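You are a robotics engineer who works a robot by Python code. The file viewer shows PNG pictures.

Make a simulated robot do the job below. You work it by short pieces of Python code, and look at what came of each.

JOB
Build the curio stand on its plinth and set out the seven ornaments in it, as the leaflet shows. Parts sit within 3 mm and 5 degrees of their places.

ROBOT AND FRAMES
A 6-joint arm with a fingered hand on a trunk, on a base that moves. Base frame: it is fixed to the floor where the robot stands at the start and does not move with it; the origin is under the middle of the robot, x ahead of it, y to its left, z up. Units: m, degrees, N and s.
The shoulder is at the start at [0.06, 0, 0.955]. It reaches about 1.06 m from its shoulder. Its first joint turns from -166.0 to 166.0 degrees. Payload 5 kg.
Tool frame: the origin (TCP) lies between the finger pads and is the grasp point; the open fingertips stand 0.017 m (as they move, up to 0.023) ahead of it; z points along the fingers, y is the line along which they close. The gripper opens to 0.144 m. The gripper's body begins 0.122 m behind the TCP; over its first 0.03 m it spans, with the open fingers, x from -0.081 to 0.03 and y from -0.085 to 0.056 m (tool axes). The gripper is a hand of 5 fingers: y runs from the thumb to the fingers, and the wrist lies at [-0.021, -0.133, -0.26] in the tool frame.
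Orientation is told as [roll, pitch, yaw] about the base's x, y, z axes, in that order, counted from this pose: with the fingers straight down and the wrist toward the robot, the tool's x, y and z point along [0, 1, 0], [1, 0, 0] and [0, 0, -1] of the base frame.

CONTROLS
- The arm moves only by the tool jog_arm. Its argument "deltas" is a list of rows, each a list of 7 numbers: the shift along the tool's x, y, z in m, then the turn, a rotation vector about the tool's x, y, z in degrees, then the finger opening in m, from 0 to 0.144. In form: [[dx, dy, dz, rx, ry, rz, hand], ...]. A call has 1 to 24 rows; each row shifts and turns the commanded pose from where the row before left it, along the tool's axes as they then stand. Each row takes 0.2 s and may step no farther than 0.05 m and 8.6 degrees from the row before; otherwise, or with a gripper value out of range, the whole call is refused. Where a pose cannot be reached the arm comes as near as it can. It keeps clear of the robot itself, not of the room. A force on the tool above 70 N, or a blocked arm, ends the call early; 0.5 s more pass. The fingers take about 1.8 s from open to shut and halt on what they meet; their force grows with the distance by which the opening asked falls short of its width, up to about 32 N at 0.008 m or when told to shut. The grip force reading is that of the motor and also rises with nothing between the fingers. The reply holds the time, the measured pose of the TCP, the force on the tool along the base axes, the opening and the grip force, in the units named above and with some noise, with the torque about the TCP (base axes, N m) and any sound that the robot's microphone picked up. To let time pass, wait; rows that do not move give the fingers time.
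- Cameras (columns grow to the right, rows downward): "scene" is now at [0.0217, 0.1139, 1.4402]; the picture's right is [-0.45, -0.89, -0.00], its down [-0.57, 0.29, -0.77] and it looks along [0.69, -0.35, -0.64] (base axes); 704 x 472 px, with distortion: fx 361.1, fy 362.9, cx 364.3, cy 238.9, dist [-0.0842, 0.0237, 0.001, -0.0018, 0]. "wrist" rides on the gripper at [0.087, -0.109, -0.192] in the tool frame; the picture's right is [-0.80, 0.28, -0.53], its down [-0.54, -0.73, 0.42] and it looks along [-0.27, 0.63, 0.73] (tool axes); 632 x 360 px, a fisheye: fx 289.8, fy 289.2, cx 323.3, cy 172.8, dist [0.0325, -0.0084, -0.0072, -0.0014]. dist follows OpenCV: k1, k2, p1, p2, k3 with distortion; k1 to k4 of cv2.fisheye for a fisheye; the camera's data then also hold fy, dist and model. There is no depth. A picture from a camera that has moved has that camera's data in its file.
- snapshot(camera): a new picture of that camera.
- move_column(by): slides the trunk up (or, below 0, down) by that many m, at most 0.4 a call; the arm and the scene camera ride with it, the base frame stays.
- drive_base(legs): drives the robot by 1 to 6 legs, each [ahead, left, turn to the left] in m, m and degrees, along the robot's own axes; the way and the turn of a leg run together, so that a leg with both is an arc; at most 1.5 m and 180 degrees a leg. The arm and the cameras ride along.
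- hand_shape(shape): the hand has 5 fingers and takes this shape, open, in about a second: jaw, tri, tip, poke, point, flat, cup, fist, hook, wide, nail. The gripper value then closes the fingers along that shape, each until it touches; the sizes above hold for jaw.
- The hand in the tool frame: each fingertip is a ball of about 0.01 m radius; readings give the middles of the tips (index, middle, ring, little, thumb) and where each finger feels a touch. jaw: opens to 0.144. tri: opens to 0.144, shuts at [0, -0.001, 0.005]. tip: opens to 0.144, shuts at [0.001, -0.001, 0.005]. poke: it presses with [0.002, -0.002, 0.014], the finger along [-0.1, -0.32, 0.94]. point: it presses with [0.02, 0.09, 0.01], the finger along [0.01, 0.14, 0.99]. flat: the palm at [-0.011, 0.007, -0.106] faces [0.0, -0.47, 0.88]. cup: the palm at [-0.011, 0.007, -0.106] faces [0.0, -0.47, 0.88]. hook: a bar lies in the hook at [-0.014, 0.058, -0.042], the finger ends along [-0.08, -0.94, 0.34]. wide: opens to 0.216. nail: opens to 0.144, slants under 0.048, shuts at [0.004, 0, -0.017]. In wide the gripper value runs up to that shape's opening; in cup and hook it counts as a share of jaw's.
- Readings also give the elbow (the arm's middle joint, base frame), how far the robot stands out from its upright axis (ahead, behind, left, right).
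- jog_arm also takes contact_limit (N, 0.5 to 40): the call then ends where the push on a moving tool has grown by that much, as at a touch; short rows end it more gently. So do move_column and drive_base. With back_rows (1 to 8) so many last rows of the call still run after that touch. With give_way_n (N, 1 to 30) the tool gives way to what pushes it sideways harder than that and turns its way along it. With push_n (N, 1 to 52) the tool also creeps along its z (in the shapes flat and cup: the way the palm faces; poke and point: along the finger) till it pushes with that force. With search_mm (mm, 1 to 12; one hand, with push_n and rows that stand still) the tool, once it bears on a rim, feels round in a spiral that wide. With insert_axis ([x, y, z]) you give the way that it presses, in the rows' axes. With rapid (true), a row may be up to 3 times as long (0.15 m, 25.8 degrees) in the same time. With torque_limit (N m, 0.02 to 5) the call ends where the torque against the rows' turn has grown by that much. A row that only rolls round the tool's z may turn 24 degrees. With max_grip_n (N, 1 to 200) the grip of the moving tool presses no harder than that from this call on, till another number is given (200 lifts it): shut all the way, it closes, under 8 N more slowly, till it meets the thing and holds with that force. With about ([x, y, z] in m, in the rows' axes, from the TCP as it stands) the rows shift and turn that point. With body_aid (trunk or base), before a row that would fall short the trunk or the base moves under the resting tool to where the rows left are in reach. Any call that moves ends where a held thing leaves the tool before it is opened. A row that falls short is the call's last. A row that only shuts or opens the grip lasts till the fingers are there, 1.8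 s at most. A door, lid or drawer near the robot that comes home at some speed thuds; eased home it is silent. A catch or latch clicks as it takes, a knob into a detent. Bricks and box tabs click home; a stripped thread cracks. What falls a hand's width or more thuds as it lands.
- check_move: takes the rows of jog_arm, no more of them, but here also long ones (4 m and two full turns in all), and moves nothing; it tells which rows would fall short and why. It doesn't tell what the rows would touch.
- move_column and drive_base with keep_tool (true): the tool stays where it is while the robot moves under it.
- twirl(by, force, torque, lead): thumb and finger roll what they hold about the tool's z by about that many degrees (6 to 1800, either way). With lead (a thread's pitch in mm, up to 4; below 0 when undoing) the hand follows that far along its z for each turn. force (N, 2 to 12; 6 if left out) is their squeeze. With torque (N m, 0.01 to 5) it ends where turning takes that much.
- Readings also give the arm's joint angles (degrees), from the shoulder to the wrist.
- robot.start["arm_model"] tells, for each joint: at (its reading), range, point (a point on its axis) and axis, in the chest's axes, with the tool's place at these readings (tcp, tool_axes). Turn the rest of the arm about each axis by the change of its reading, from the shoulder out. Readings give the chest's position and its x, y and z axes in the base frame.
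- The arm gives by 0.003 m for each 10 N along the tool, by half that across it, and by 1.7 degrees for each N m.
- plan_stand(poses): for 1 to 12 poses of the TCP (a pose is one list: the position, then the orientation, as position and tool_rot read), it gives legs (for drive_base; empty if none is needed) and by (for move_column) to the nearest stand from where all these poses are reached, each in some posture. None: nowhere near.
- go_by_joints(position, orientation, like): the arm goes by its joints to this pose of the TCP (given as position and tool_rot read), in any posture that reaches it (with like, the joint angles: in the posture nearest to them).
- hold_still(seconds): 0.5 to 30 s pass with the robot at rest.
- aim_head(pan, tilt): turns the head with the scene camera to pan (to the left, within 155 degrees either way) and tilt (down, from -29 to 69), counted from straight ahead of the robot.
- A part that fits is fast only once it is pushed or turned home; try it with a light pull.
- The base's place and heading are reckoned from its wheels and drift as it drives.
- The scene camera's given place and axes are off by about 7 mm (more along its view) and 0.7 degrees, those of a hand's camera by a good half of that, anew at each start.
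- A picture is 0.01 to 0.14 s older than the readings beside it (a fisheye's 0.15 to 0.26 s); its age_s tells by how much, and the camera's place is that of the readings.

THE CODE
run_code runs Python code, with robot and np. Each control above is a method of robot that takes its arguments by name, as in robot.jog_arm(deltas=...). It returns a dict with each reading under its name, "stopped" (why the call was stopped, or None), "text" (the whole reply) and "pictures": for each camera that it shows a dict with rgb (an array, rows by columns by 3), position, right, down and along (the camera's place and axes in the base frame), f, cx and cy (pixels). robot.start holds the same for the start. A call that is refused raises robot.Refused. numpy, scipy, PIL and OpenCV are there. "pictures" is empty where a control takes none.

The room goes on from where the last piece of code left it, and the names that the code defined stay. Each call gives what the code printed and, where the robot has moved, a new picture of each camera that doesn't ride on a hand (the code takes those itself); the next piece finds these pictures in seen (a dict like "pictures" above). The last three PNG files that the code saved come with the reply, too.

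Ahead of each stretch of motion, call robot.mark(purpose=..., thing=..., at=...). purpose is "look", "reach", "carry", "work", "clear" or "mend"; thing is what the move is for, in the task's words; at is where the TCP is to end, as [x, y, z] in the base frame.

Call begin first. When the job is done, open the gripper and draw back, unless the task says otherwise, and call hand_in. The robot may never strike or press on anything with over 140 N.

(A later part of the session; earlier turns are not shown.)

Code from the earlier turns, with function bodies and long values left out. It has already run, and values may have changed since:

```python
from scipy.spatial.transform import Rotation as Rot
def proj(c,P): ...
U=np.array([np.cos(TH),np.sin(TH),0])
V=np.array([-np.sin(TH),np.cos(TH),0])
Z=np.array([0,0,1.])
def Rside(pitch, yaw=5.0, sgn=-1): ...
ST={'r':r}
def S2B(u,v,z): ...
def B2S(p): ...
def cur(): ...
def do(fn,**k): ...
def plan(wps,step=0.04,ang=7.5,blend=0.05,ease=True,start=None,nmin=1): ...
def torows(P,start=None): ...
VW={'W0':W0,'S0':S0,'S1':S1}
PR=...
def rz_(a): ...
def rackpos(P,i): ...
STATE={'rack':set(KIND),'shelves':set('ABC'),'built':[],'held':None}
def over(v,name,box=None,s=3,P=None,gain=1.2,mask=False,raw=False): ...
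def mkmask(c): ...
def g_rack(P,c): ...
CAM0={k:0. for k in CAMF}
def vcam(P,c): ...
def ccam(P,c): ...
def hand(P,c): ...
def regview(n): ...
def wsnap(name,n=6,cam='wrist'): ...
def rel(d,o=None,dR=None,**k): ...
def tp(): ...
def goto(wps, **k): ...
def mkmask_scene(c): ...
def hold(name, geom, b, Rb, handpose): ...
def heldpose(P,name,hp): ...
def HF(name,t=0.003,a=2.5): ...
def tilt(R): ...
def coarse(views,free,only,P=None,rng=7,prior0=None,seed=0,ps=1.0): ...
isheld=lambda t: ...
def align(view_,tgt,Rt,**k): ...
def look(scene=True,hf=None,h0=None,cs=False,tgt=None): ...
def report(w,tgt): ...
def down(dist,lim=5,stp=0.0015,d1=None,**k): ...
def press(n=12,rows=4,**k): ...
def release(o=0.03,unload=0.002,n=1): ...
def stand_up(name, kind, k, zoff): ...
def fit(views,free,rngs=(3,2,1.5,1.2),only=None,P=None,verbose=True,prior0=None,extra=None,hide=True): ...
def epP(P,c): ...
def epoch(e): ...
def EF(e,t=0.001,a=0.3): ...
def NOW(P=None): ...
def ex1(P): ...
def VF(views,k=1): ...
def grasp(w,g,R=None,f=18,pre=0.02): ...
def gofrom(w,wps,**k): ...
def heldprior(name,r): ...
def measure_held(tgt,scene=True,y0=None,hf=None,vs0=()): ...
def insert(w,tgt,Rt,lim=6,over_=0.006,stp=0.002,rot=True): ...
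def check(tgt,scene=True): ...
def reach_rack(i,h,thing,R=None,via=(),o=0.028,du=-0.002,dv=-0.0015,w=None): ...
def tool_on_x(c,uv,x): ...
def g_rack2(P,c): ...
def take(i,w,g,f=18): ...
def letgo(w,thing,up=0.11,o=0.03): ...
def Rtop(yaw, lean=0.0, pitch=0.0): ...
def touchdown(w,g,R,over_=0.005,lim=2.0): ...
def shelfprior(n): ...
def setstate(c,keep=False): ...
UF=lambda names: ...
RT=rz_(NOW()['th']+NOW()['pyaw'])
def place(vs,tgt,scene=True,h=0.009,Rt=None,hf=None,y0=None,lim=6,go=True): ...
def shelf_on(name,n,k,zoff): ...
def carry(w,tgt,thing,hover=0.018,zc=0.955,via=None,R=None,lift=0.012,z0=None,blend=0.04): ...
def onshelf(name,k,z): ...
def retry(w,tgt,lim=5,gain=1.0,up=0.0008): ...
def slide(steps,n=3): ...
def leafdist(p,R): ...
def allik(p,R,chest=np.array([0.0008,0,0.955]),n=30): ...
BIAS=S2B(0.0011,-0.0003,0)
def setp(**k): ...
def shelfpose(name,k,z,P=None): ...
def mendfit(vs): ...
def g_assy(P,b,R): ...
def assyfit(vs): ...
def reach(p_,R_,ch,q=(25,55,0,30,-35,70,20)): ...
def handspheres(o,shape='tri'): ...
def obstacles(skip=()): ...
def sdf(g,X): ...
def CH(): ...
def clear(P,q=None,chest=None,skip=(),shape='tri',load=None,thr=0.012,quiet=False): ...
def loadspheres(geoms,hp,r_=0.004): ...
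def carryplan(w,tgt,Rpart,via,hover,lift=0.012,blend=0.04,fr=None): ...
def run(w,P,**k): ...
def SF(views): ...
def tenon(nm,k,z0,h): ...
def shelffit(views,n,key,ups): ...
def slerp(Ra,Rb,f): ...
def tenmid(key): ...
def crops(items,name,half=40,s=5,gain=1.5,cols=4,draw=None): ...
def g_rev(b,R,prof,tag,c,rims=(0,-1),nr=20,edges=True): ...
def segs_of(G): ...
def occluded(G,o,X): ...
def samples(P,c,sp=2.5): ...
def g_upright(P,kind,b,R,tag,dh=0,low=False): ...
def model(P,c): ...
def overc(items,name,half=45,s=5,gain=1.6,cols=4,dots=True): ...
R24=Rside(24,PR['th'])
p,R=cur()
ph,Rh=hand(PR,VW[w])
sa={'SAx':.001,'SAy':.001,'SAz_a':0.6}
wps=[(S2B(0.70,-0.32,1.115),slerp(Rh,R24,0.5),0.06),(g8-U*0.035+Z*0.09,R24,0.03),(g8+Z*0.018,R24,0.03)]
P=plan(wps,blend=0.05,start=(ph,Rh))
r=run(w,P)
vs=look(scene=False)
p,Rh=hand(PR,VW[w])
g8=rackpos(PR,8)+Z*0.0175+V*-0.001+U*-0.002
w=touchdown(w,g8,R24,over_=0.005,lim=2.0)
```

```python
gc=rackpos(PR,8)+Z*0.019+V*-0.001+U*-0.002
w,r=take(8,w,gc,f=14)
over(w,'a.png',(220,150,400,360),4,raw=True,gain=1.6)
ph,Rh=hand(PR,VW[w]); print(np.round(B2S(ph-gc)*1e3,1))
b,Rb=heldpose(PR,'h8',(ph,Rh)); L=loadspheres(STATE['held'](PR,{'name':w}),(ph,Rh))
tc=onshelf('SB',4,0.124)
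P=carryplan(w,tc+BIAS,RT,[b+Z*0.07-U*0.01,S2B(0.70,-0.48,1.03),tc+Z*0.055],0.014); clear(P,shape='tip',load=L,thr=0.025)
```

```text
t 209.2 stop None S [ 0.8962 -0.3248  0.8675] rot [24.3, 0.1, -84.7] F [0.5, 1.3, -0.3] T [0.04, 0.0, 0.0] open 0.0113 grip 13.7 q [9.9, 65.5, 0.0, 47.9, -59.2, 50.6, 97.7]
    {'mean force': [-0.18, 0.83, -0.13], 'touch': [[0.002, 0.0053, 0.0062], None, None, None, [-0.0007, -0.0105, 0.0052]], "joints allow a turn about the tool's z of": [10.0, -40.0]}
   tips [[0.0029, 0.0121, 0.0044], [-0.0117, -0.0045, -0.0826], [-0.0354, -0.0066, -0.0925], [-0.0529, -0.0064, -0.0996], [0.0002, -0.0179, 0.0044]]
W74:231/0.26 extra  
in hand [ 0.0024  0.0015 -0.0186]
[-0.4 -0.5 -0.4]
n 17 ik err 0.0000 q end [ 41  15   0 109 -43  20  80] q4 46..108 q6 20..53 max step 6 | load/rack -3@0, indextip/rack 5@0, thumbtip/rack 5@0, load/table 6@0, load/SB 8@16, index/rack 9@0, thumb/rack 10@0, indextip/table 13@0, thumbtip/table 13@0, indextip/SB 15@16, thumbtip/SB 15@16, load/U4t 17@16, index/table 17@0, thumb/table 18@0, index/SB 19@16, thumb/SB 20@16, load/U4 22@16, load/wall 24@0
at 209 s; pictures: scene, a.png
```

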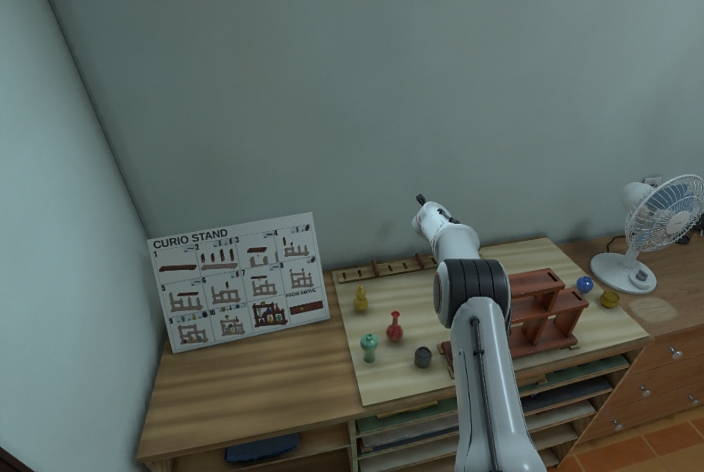

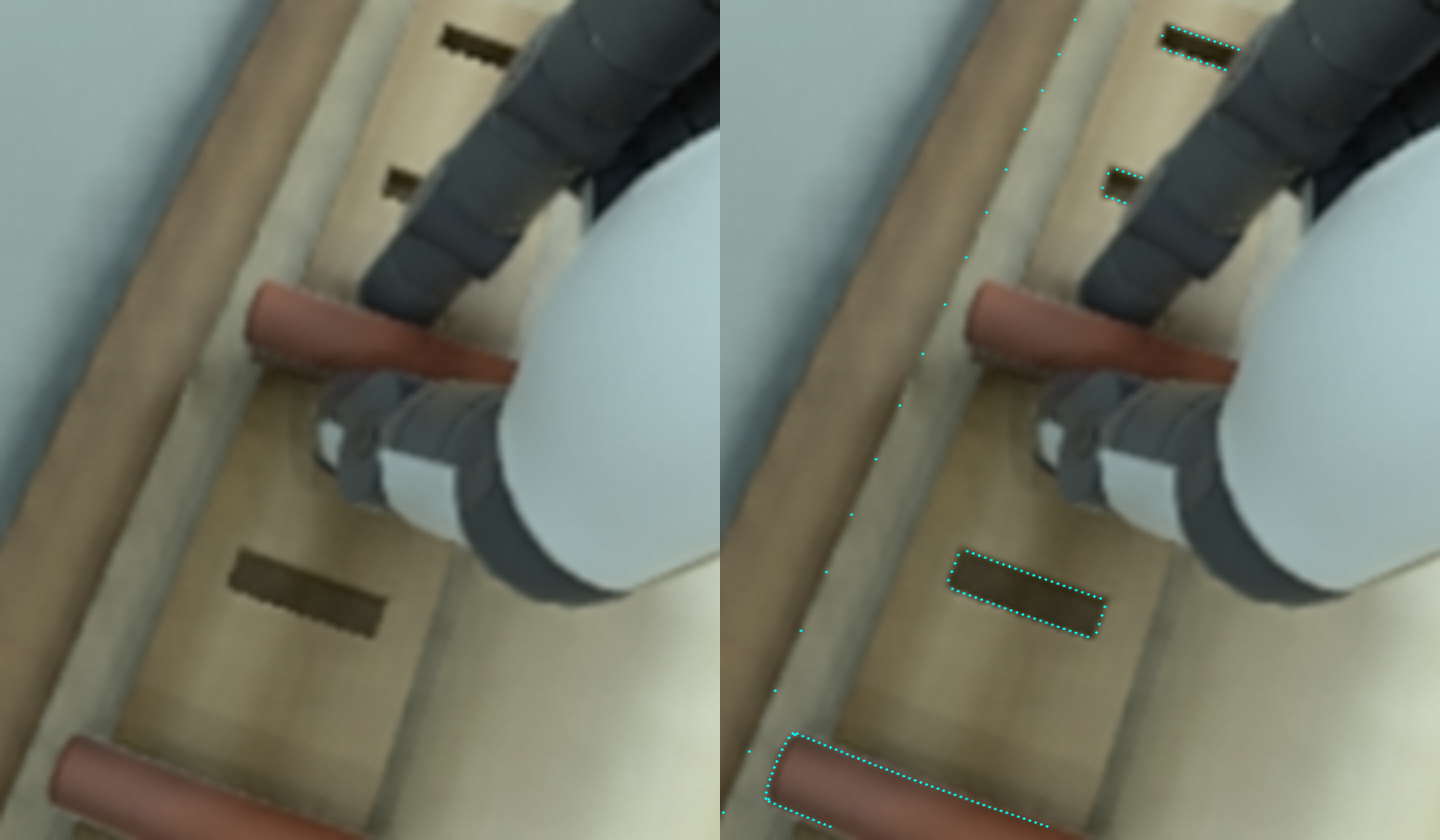

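```python
robot.mark(purpose='carry',thing='cap',at=[float(x) for x in P[-1][0]-Z*0.014])
r=run(w,P)
def capmeasure(tgt,vs0=(),scene=True):
    n=STATE['hname']; vs=look(scene=scene); t=ST['r'].get('touch')
    hf={n+'x':.001,n+'y':.0012,n+'z':.001,n+'u_a':4.,n+'v_a':3.,n+'z_a':3.}; h0={k:0. for k in hf}; h0[n+'y']=0.0007
    if not vs0:
        for it in range(2): coarse(vs,hf,isheld,prior0=h0,ps=2)
    al=list(vs0)+vs
    fit(al,{**hf,**VF([v for v in al if v[0]=='W']),**SF([v for v in al if v[0]=='S'])},rngs=(1.2,1.0,1.0),prior0={**CAM0,**h0}); report(vs[0],tgt)
    over(vs[0],'a.png',(240,170,400,320),5,raw=True,gain=1.3)
    if scene: q=proj(ccam(PR,VW[vs[1]]),tgt)[0]; over(vs[1],'b.png',(q[0]-40,q[1]-45,q[0]+40,q[1]+25),10,raw=True)
    return vs
vs=capmeasure(tc)
```

```text
t 213.1 stop None S [ 0.5292 -0.4886  1.0206] rot [24.4, 0.1, -84.6] F [-0.6, 0.2, 0.2] T [-0.01, 0.0, 0.01] open 0.0121 grip 14.2 q [40.8, 14.6, 0.0, 109.3, -42.1, 19.8, 79.1]
    {'touch': [[0.0023, 0.0067, 0.0048], None, None, None, [0.0002, -0.0092, 0.0041]], "joints allow a turn about the tool's z of": [190.0, -10.0]}
W75:220/0.28 extra  
coarse n 78 score 79.7 (was 72.0) h8x 0.6, h8y -0.1, h8z 0.3, h8u_a -1.32, h8v_a 0.65, h8z_a 1.73
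coarse n 76 score 78.4 (was 77.8) h8x 0.5, h8y 0.1, h8z 0.4, h8u_a -1.36, h8v_a 0.78, h8z_a 1.70
W75:268/0.27 S75:772/0.22 extra  h8x 0.6±0.2, h8y 0.0±0.5, h8z 0.3±0.8, h8u_a -1.60±1.75, h8v_a 0.03±1.40, h8z_a 1.88±0.87
part - target mm [ 0.8  0.4 16.3] tilt [-1.55 -0.15  2.12]
at 213 s; pictures: scene, a.png, b.png
```

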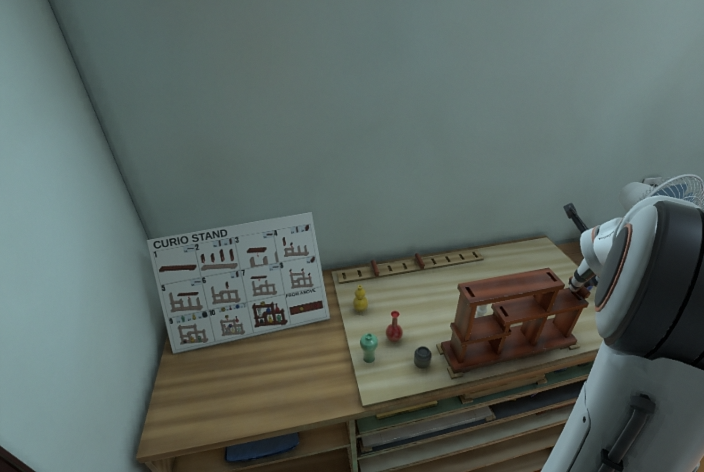

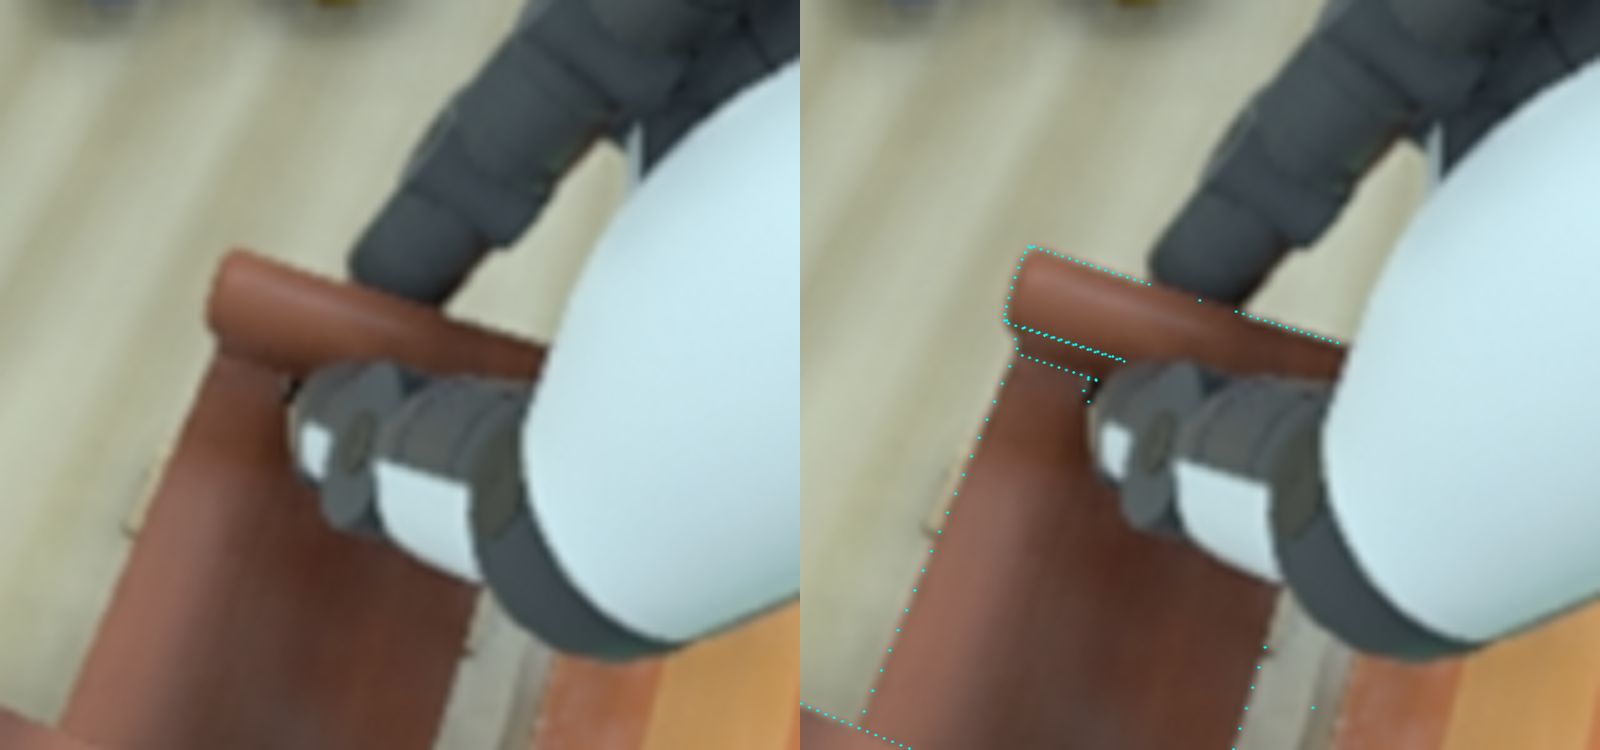

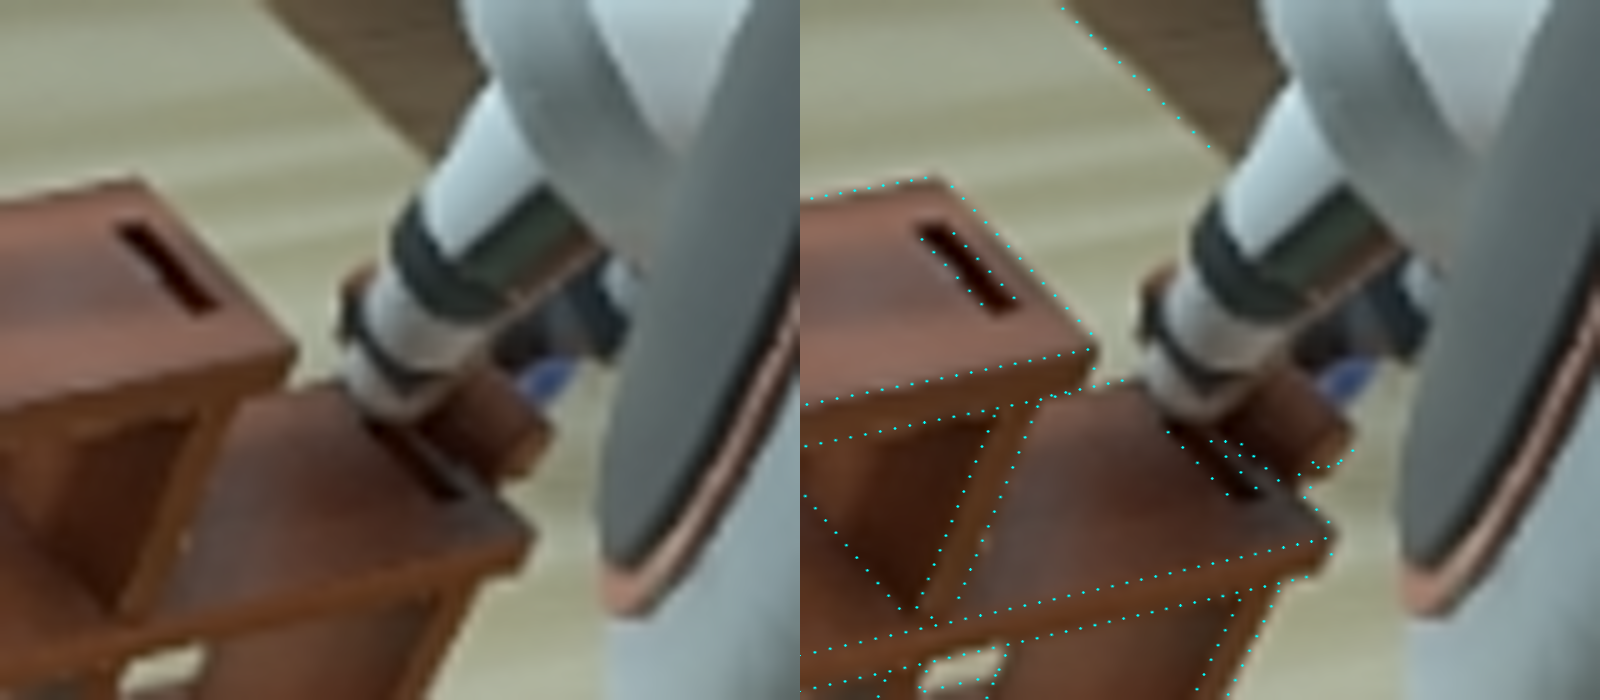

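```python
CB=S2B(0.0005,-0.0001,0)
def Rpart(w,f=0.5):
    b,Rb=heldpose(PR,STATE['hname'],hand(PR,VW[w])); t=tilt(Rb); return Rot.from_rotvec(S2B(*np.radians([t[0]*(1-f),t[1]*(1-f),0]))).as_matrix()@RT
vsA=vs
r=align(vs[0],tc+CB+Z*0.0085,Rpart(vs[0]))
vs=capmeasure(tc,vs0=vsA)
```

```text
t 213.8 stop None S [ 0.529  -0.4906  1.0134] rot [24.1, 0.4, -87.0] F [0.1, -0.4, -0.8] T [-0.05, -0.07, -0.01] open 0.0121 grip 14.1 q [40.0, 15.4, 0.0, 109.2, -47.8, 21.5, 86.0]
    {'touch': [[0.0021, 0.0054, 0.0053], None, None, None, [-0.0005, -0.0086, 0.0037]], "joints allow a turn about the tool's z of": [190.0, -10.0]}
    err mm [ 0.  -1.3  0.6] deg [-0.47  0.24 -0.27]
W76:211/0.21 extra  
W75:267/0.26 S75:775/0.22 W76:253/0.22 S76:775/0.23 extra  h8x 0.6±0.2, h8y 0.0±0.4, h8z 0.3±0.7, h8u_a -1.77±1.23, h8v_a -0.12±1.10, h8z_a 2.14±0.65
part - target mm [ 0.9 -1.9  8.3] tilt [-1.53  0.19 -0.23]
at 214 s; pictures: scene, a.png, b.png
```

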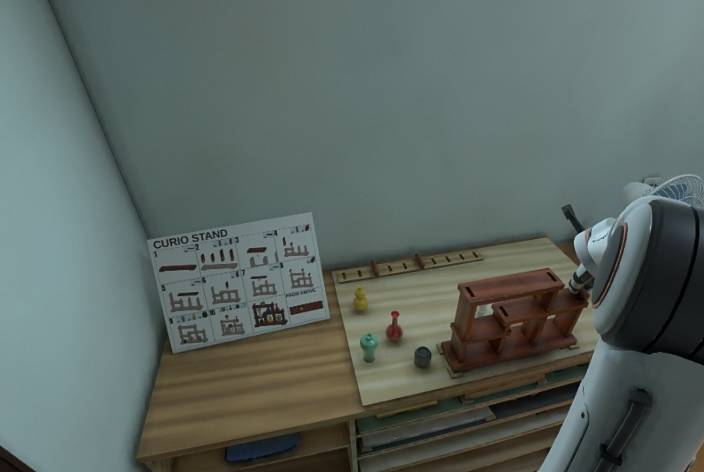

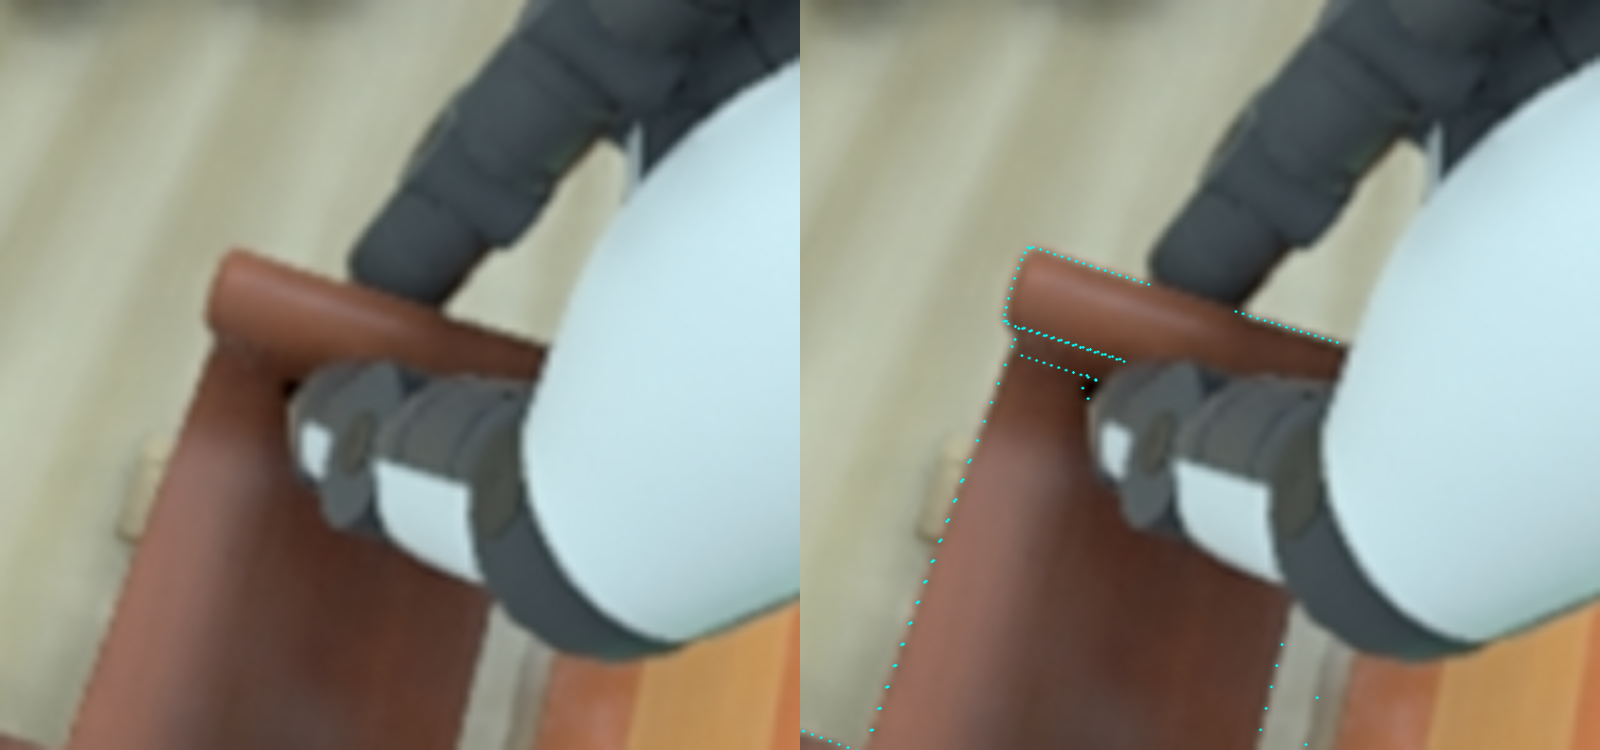

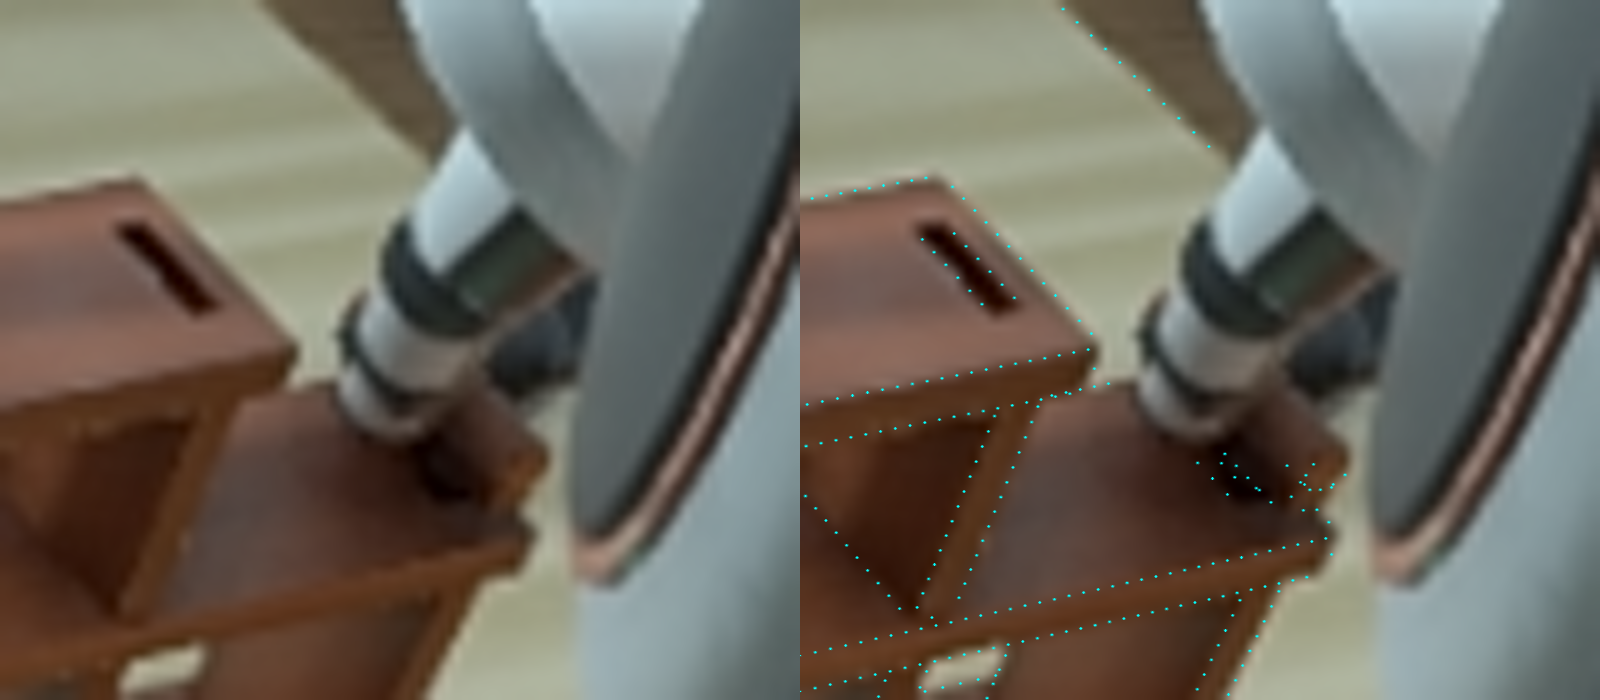

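```python
r=insert(vs[0],tc+CB,RT,lim=3.5,rot=False)
vs=capmeasure(tc,vs0=[vs[0]][:0] or ())
```

```text
t 216.0 stop stopped in row 9: the force on the tool changed by as much as was asked; the commanded pose now lies on the row's line, as far along as the tool got S [ 0.5279 -0.4886  1.0048] rot [24.1, 0.4, -87.0] F [-0.1, -0.9, 0.8] T [0.0, -0.04, -0.02] open 0.0123 grip 14.1 q [40.0, 15.9, 0.0, 109.9, -49.9, 20.5, 88.7]
    {'touch': [[0.0019, 0.0056, 0.0034], None, None, None, [0.0002, -0.0087, 0.0045]], "joints allow a turn about the tool's z of": [190.0, -10.0], 'stopped in row 9': "the force on the tool changed by as much as was asked; the commanded pose now lies on the row's line, as far along as the tool got"}
    moved [-1.   2.  -8.6] to go was 8.3
W77:209/0.31 extra  
coarse n 80 score 83.3 (was 77.4) h8x 0.7, h8y -0.3, h8z 0.3, h8u_a -1.30, h8v_a -1.32, h8z_a 2.74
coarse n 78 score 82.0 (was 80.0) h8x 0.7, h8y -0.2, h8z 0.7, h8u_a -1.45, h8v_a 2.51, h8z_a 0.67
W77:253/0.32 S77:773/0.23 extra  h8x 0.9±0.2, h8y -0.2±0.5, h8z 0.8±0.8, h8u_a -0.80±3.47, h8v_a 3.37±1.49, h8z_a -0.13±0.83
part - target mm [-0.9 -0.2 -0.5] tilt [-0.46  3.5  -2.32]
at 216 s; pictures: scene, a.png, b.png
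```

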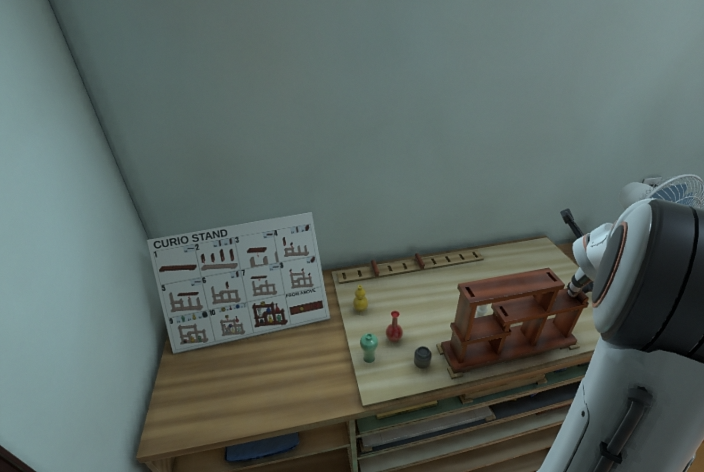

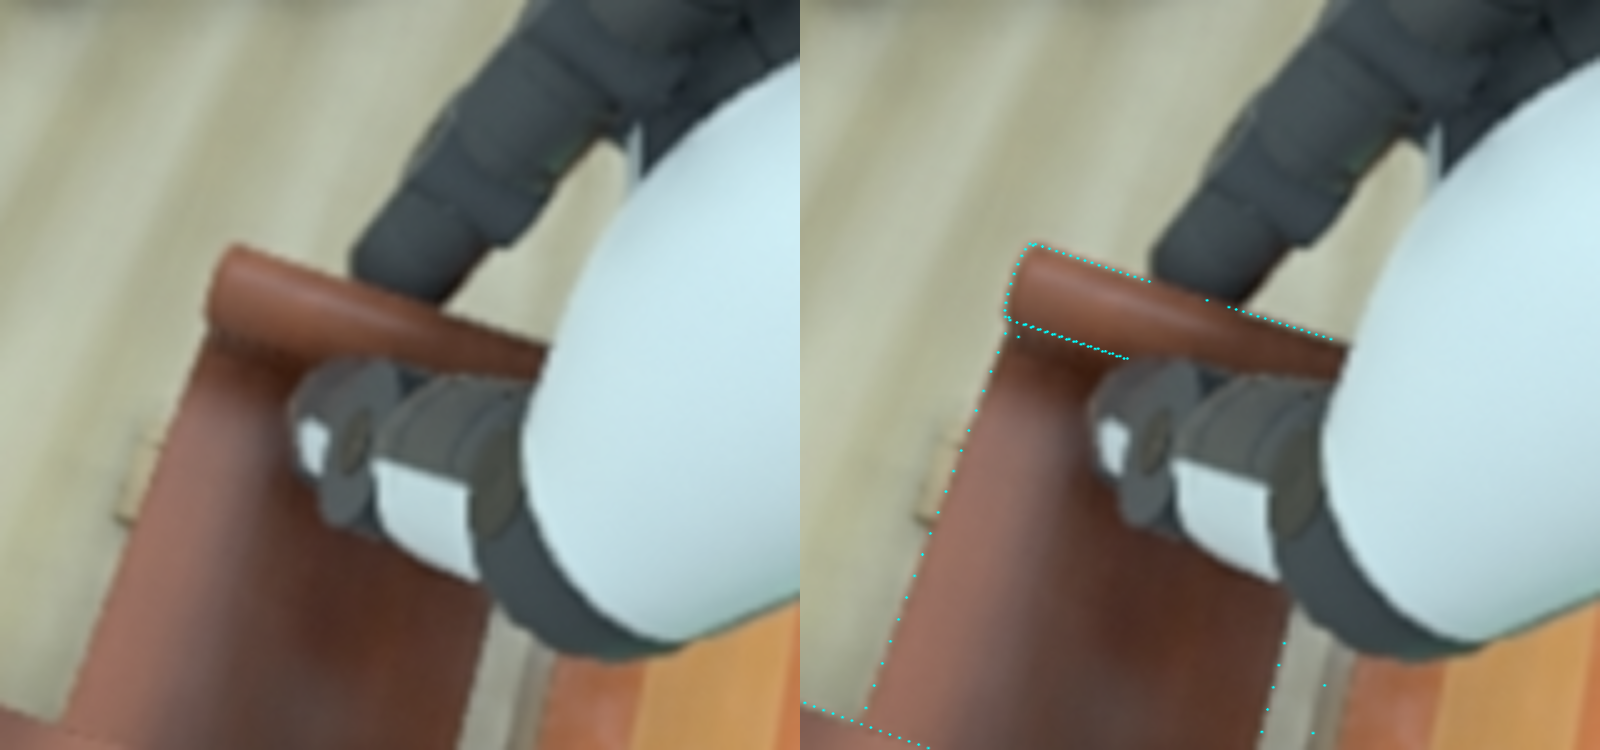

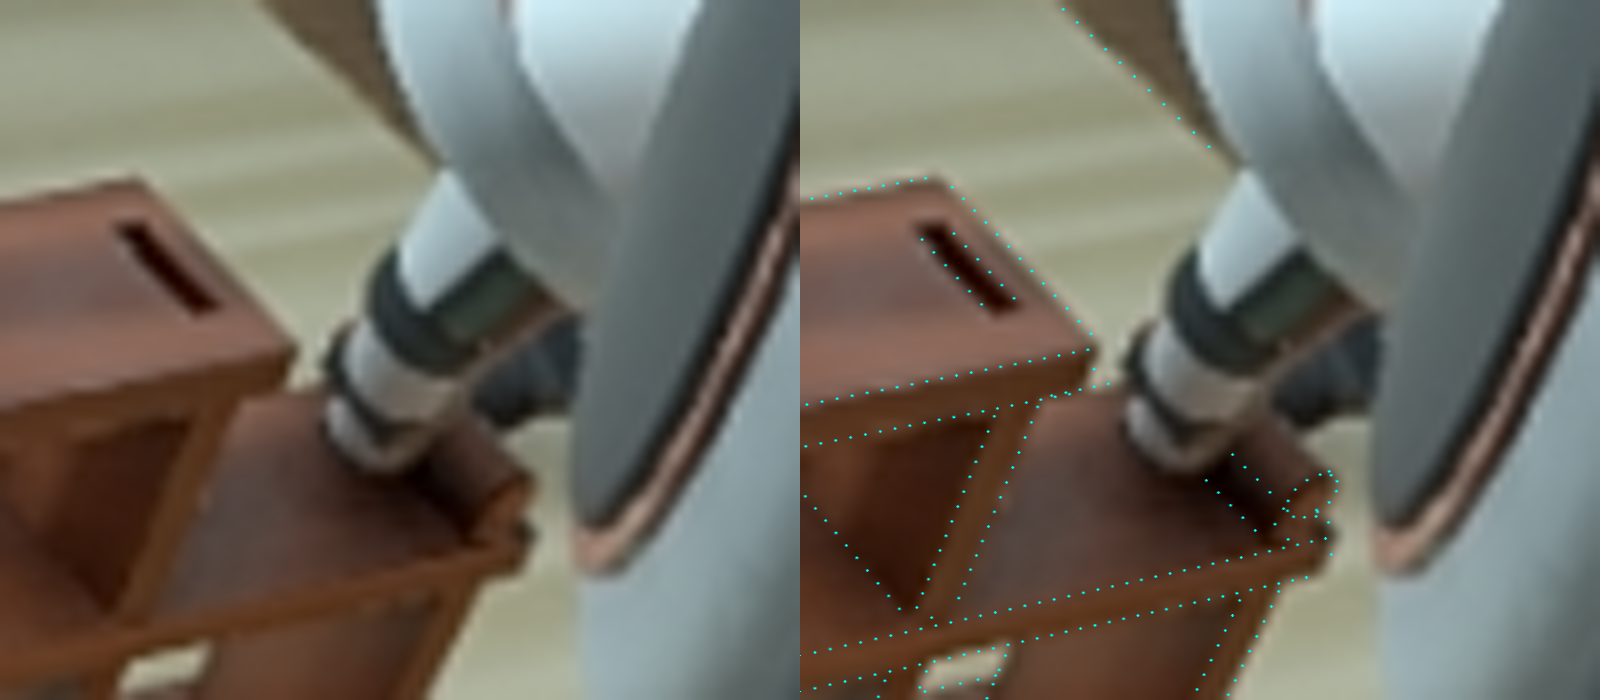

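```python
w=vs[0]; ph,Rh=hand(PR,VW[w]); print(np.round(B2S(ph-tc)*1e3,1))
stand_up('K4','C',4,lambda P:0.124)
def capreach(ph,Rh,i,mid,up=0.05):
    g=rackpos(PR,i)+Z*0.0175+V*-0.0015+U*-0.002
    ST['o']=0.028
    P=[(ph+Z*0.0008,Rh,0.028),(ph+Z*0.006,Rh,0.028)]+plan([(ph+Z*up,Rh,0.028),(S2B(*mid),R24,0.03),(g-U*0.035+Z*0.09,R24,0.03),(g+Z*0.016,R24,0.03)],blend=0.045,start=(ph+Z*0.006,Rh))
    return g,P
g6,P=capreach(ph,Rh,6,(0.68,-0.46,1.04)); ST['o']=0
clear(P[2:],shape='tip',thr=0.025);
```

```text
[-3.1 -1.3 17.4]
n 16 ik err 0.0000 q end [  2  61   0  55 -64  56 105] q4 54..108 q6 23..55 max step 5 | thumbtip/r6i 13@15, thumb/r6i 13@15, indextip/r6i 16@15, index/r6i 16@15, indextip/rack 16@15, thumbtip/rack 16@15, thumbtip/r6 17@15, thumb/r6 17@15, thumbtip/K4i 18@0, thumb/K4i 18@0, indextip/r6 18@15, index/r6 18@15, indextip/K4i 19@0, index/K4i 19@0, index/rack 20@15, thumb/rack 21@15, thumbtip/K4 23@0, indextip/K4 23@0, thumb/K4 23@0, index/K4 24@0, indextip/table 25@15, thumbtip/table 25@15
at 216 s; pictures: none, as the robot has not moved
```

```python
def capgo(ph,Rh,i,mid,up=0.05):
    g=rackpos(PR,i)+Z*0.0175+V*-0.0015+U*-0.002
    robot.mark(purpose='clear',thing='cap',at=[float(x) for x in ph+Z*up])
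    release(0.028,unload=0)
    P=plan([(ph+Z*up,Rh,0.028),(S2B(*mid),R24,0.03),(g-U*0.035+Z*0.09,R24,0.03),(g+Z*0.016,R24,0.03)],blend=0.035,start=(ph,Rh))
    robot.mark(purpose='reach',thing='cap',at=[float(x) for x in g])
    r=run((ph,Rh),P)
    vs=look(scene=True); w=vs[0]; p,Rh=hand(PR,VW[w]); print('hand - aim',np.round(B2S(p-g)*1e3,1),np.round(B2S(np.degrees(Rot.from_matrix(Rh@R24.T).as_rotvec())),2),r['fingertips'])
    over(w,'a.png',(220,150,400,360),4,raw=True,gain=1.6); return g,vs
g6,vs=capgo(ph,Rh,6,(0.68,-0.46,1.045)); w=vs[0]
q=proj(ccam(PR,VW[vs[1]]),tc)[0]; over(vs[1],'b.png',(q[0]-40,q[1]-45,q[0]+40,q[1]+25),10,raw=True)
```

```text
t 218.2 stop None S [ 0.5276 -0.4877  1.0054] rot [24.1, 0.2, -87.0] F [0.1, -0.5, 1.6] T [0.06, -0.02, 0.01] open 0.0274 grip 0.1 q [39.9, 15.8, 0.0, 110.1, -50.3, 20.5, 89.2]
    {'mean force': [0.23, -0.05, 0.26], 'touch': [None, None, None, None, [-0.0078, -0.0269, 0.0172]], "joints allow a turn about the tool's z of": [190.0, -10.0]}
t 221.9 stop None S [ 0.8953 -0.2224  0.8856] rot [23.8, 0.1, -85.0] F [0.6, 0.0, 0.8] T [0.04, -0.01, 0.02] open 0.0282 grip 0.0 q [1.8, 60.0, 0.0, 55.5, -63.6, 55.8, 105.0]
    {"joints allow a turn about the tool's z of": [20.0, -40.0]}
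W78:504/0.32 extra  
hand - aim [-1.6  2.2 18.2] [ 0.19  0.6  -0.14] [[0.0002, 0.0259, 0.0057], [-0.012, -0.0049, -0.0668], [-0.0348, -0.0103, -0.0794], [-0.0519, -0.0106, -0.0874], [-0.0003, -0.0257, 0.0042]]
at 222 s; pictures: scene, a.png, b.png
```

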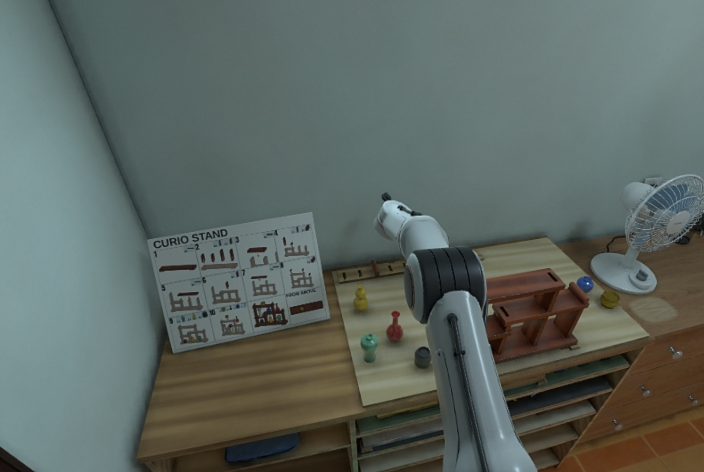

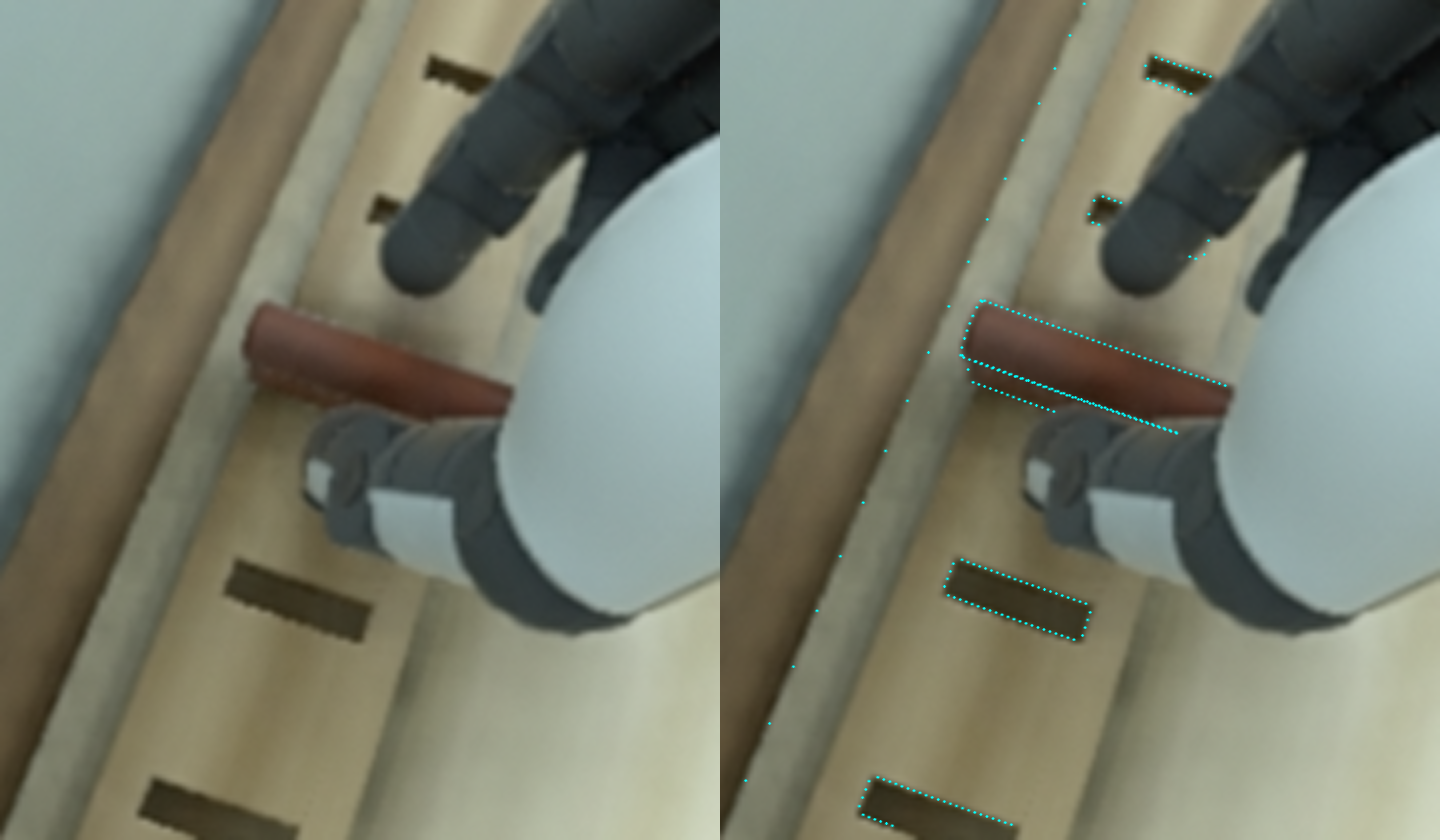

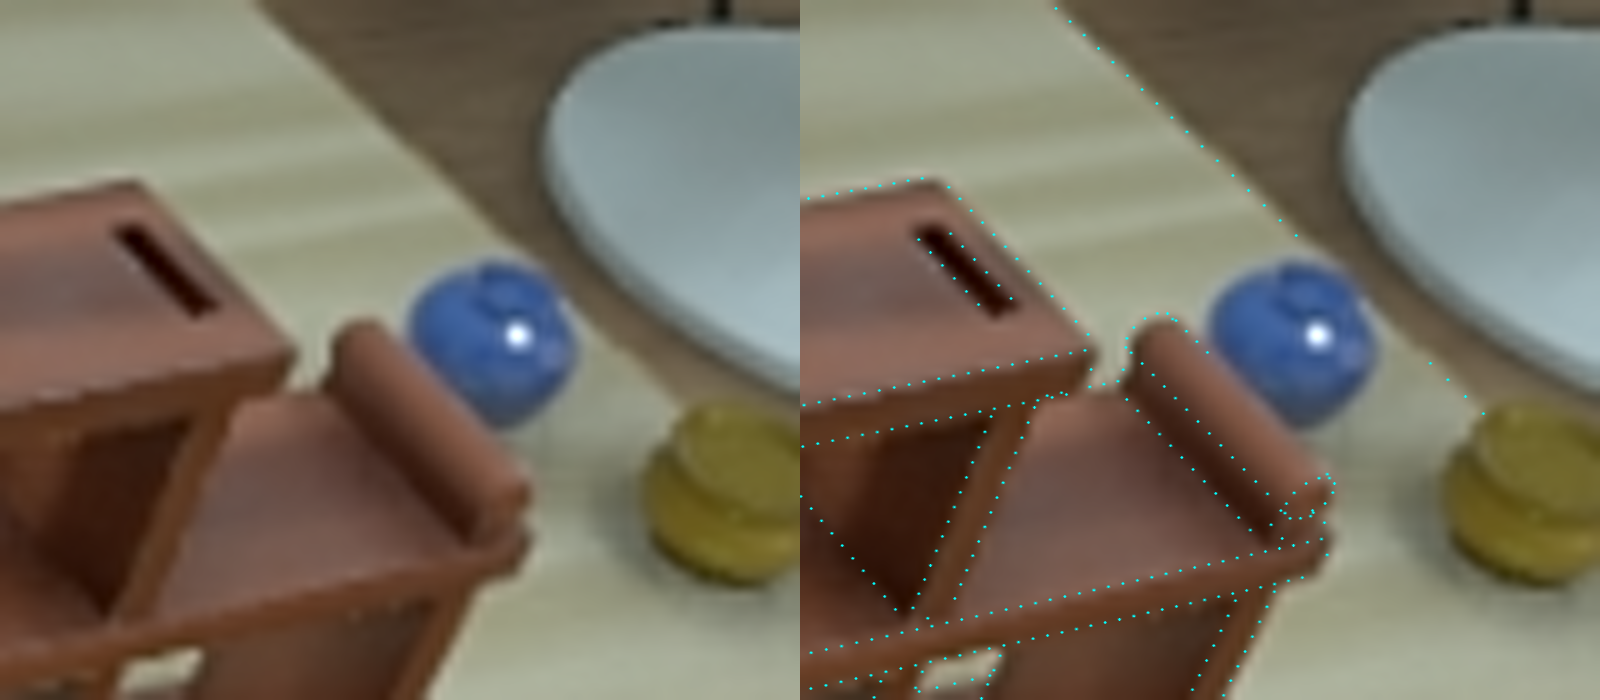

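```python
def capgrab(i,w):
    g=rackpos(PR,i)+Z*0.0195+V*-0.002+U*-0.002
    ph,Rh=hand(PR,VW[w]); p,Rc=cur(); dR=R24@Rh.T; q=p+g-ph; h=ph[2]-g[2]
    r=do(robot.jog_arm,deltas=torows([(q+Z*z,dR@Rc,0.03) for z in np.linspace(h,0,5)[1:]]),contact_limit=2.5)
    w=look(scene=False)[0]; print('hand - aim',np.round(B2S(hand(PR,VW[w])[0]-g)*1e3,1))
    w,r=take(i,w,g,f=14); over(w,'a.png',(220,150,400,360),4,raw=True,gain=1.6); return w
w=capgrab(6,w)
ph,Rh=hand(PR,VW[w]); b,Rb=heldpose(PR,'h6',(ph,Rh)); L=loadspheres(STATE['held'](PR,{'name':w}),(ph,Rh))
def onA(s):
    bA,RA_=shelfpose('SA',2,0.208); return bA+RA_[:,1]*s,RA_
tc,Rc_=onA(-0.1); print(B2S(tc))
P=carryplan(w,tc+CB,rz_(PR['th']-1.5),[b+Z*0.08-U*0.01,S2B(0.70,-0.35,1.10),tc+Z*0.055],0.013); clear(P,shape='tip',load=L,thr=0.025);
```

```text
t 223.6 stop None S [ 0.8972 -0.2249  0.8676] rot [24.6, -0.2, -84.9] F [0.3, 0.0, 0.9] T [0.03, 0.01, -0.01] open 0.0282 grip 0.0 q [2.0, 61.6, 0.0, 55.5, -64.8, 53.9, 107.9]
    {"joints allow a turn about the tool's z of": [20.0, -40.0]}
W79:462/0.27 extra  
hand - aim [ 2.3  0.4 -0.6]
t 225.5 stop None S [ 0.8963 -0.2259  0.867 ] rot [24.6, -0.2, -84.9] F [0.0, 0.1, -0.2] T [0.01, -0.01, 0.0] open 0.0084 grip 14.1 q [2.0, 61.0, 0.0, 56.6, -65.0, 53.5, 108.5]
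    {'mean force': [0.04, 0.01, -0.02], 'touch': [[0.0008, 0.0077, 0.0059], None, None, None, [0.0008, -0.0084, 0.0041]], "joints allow a turn about the tool's z of": [20.0, -40.0]}
   tips [[0.001, 0.014, 0.0063], [-0.0115, -0.0045, -0.0768], [-0.0352, -0.0103, -0.0874], [-0.0513, -0.0105, -0.0954], [0.0005, -0.0161, 0.0039]]
W80:420/0.25 extra  
in hand [ 0.0025  0.0026 -0.0193]
[ 0.532  -0.388   1.0721]
n 17 ik err 0.0000 q end [ 31   0   0 115 -47  35  82] q4 55..115 q6 35..57 max step 6 | load/rack -3@0, indextip/rack 5@0, thumbtip/rack 5@0, load/table 6@0, load/SA 7@16, index/rack 9@0, thumb/rack 10@0, indextip/table 14@0, thumbtip/table 14@0, thumbtip/SA 15@16, indextip/SA 15@16, load/UMt 16@16, index/table 18@0, index/SA 19@16, thumb/table 19@0, thumb/SA 20@16, load/UM 21@16, load/wall 24@0
at 225 s; pictures: scene, a.png
```

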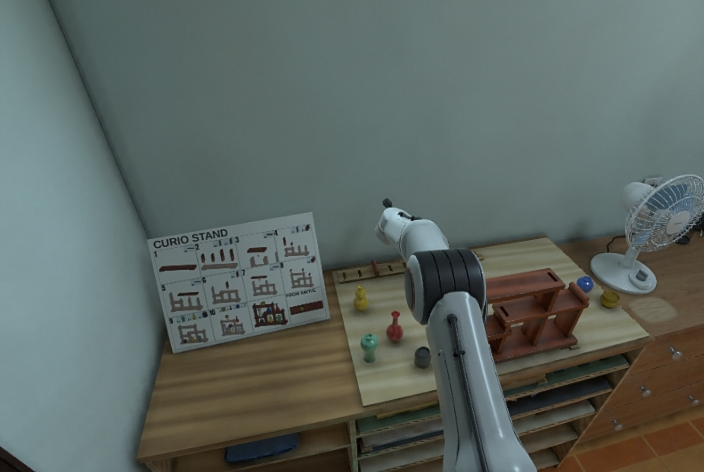

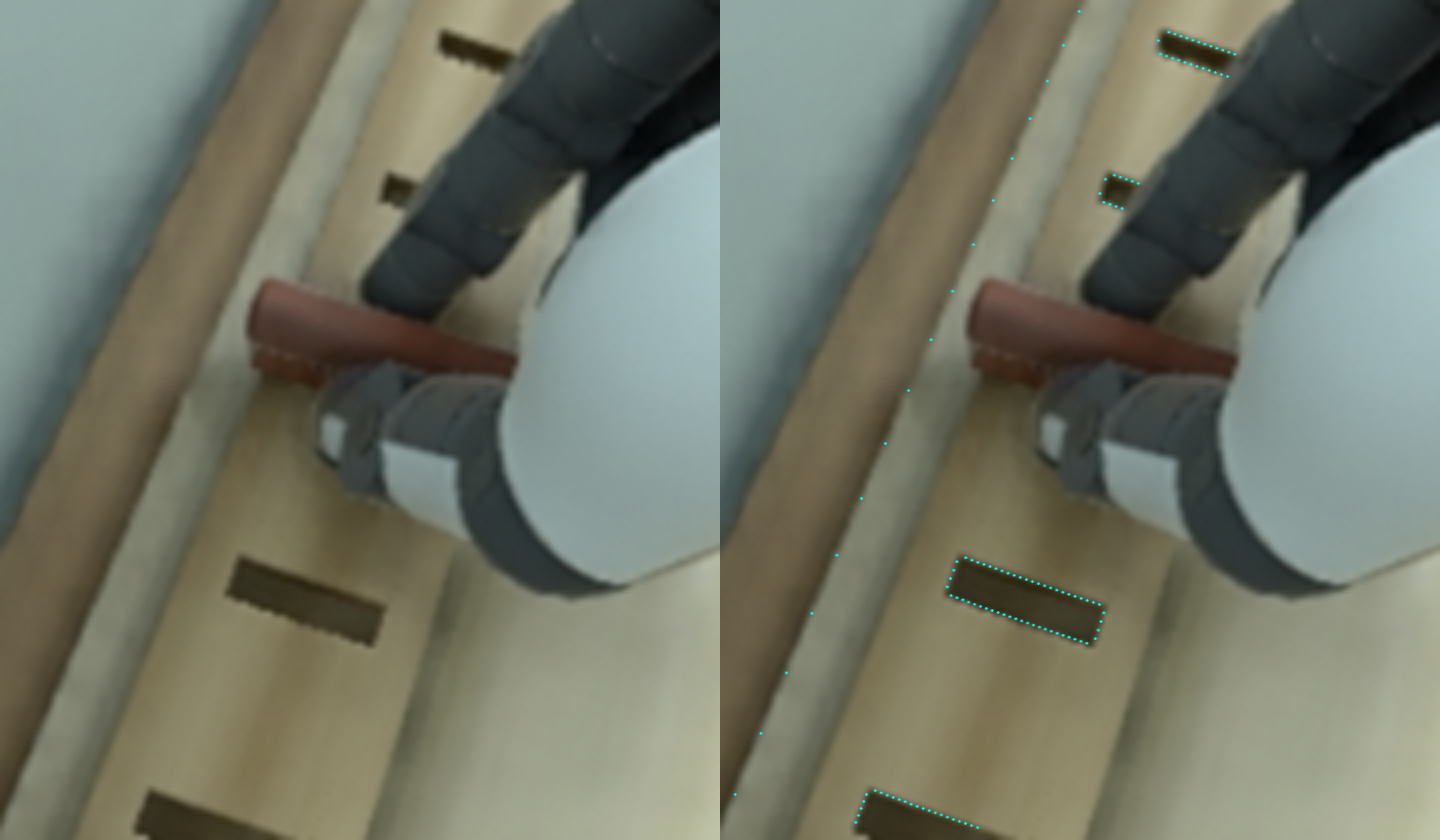

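```python
P=carryplan(w,tc+CB,rz_(PR['th']-1.0),[b+Z*0.08-U*0.01,S2B(0.70,-0.35,1.10),tc+Z*0.055],0.013)
robot.mark(purpose='carry',thing='cap',at=[float(x) for x in P[-1][0]-Z*0.013])
r=run(w,P)
vs=capmeasure(tc)
```

```text
t 229.5 stop None S [ 0.5266 -0.3935  1.1018] rot [25.0, 0.0, -85.5] F [0.1, 0.4, -0.8] T [0.02, 0.02, 0.0] open 0.0095 grip 13.8 q [31.7, -0.8, 0.0, 116.0, -45.1, 33.5, 80.5]
    {'touch': [[0.0007, 0.0067, 0.0058], None, None, None, [0.0006, -0.0078, 0.0043]], "joints allow a turn about the tool's z of": [180.0, -20.0]}
W81:237/0.25 extra  
coarse n 99 score 80.2 (was 42.9) h6x 0.2, h6y -2.0, h6z 1.3, h6u_a 4.04, h6v_a 0.62, h6z_a 2.63
coarse n 87 score 73.7 (was 72.1) h6x 0.3, h6y -2.0, h6z 1.2, h6u_a 4.17, h6v_a 0.57, h6z_a 2.66
W81:264/0.26 S81:796/0.22 extra  h6x 0.5±0.2, h6y -1.8±0.5, h6z 1.4±0.7, h6u_a -0.79±3.30, h6v_a 1.88±1.69, h6z_a 1.31±0.97
part - target mm [-2.4 -2.8 12.2] tilt [-0.7   1.46  0.7 ]
at 230 s; pictures: scene, a.png, b.png
```

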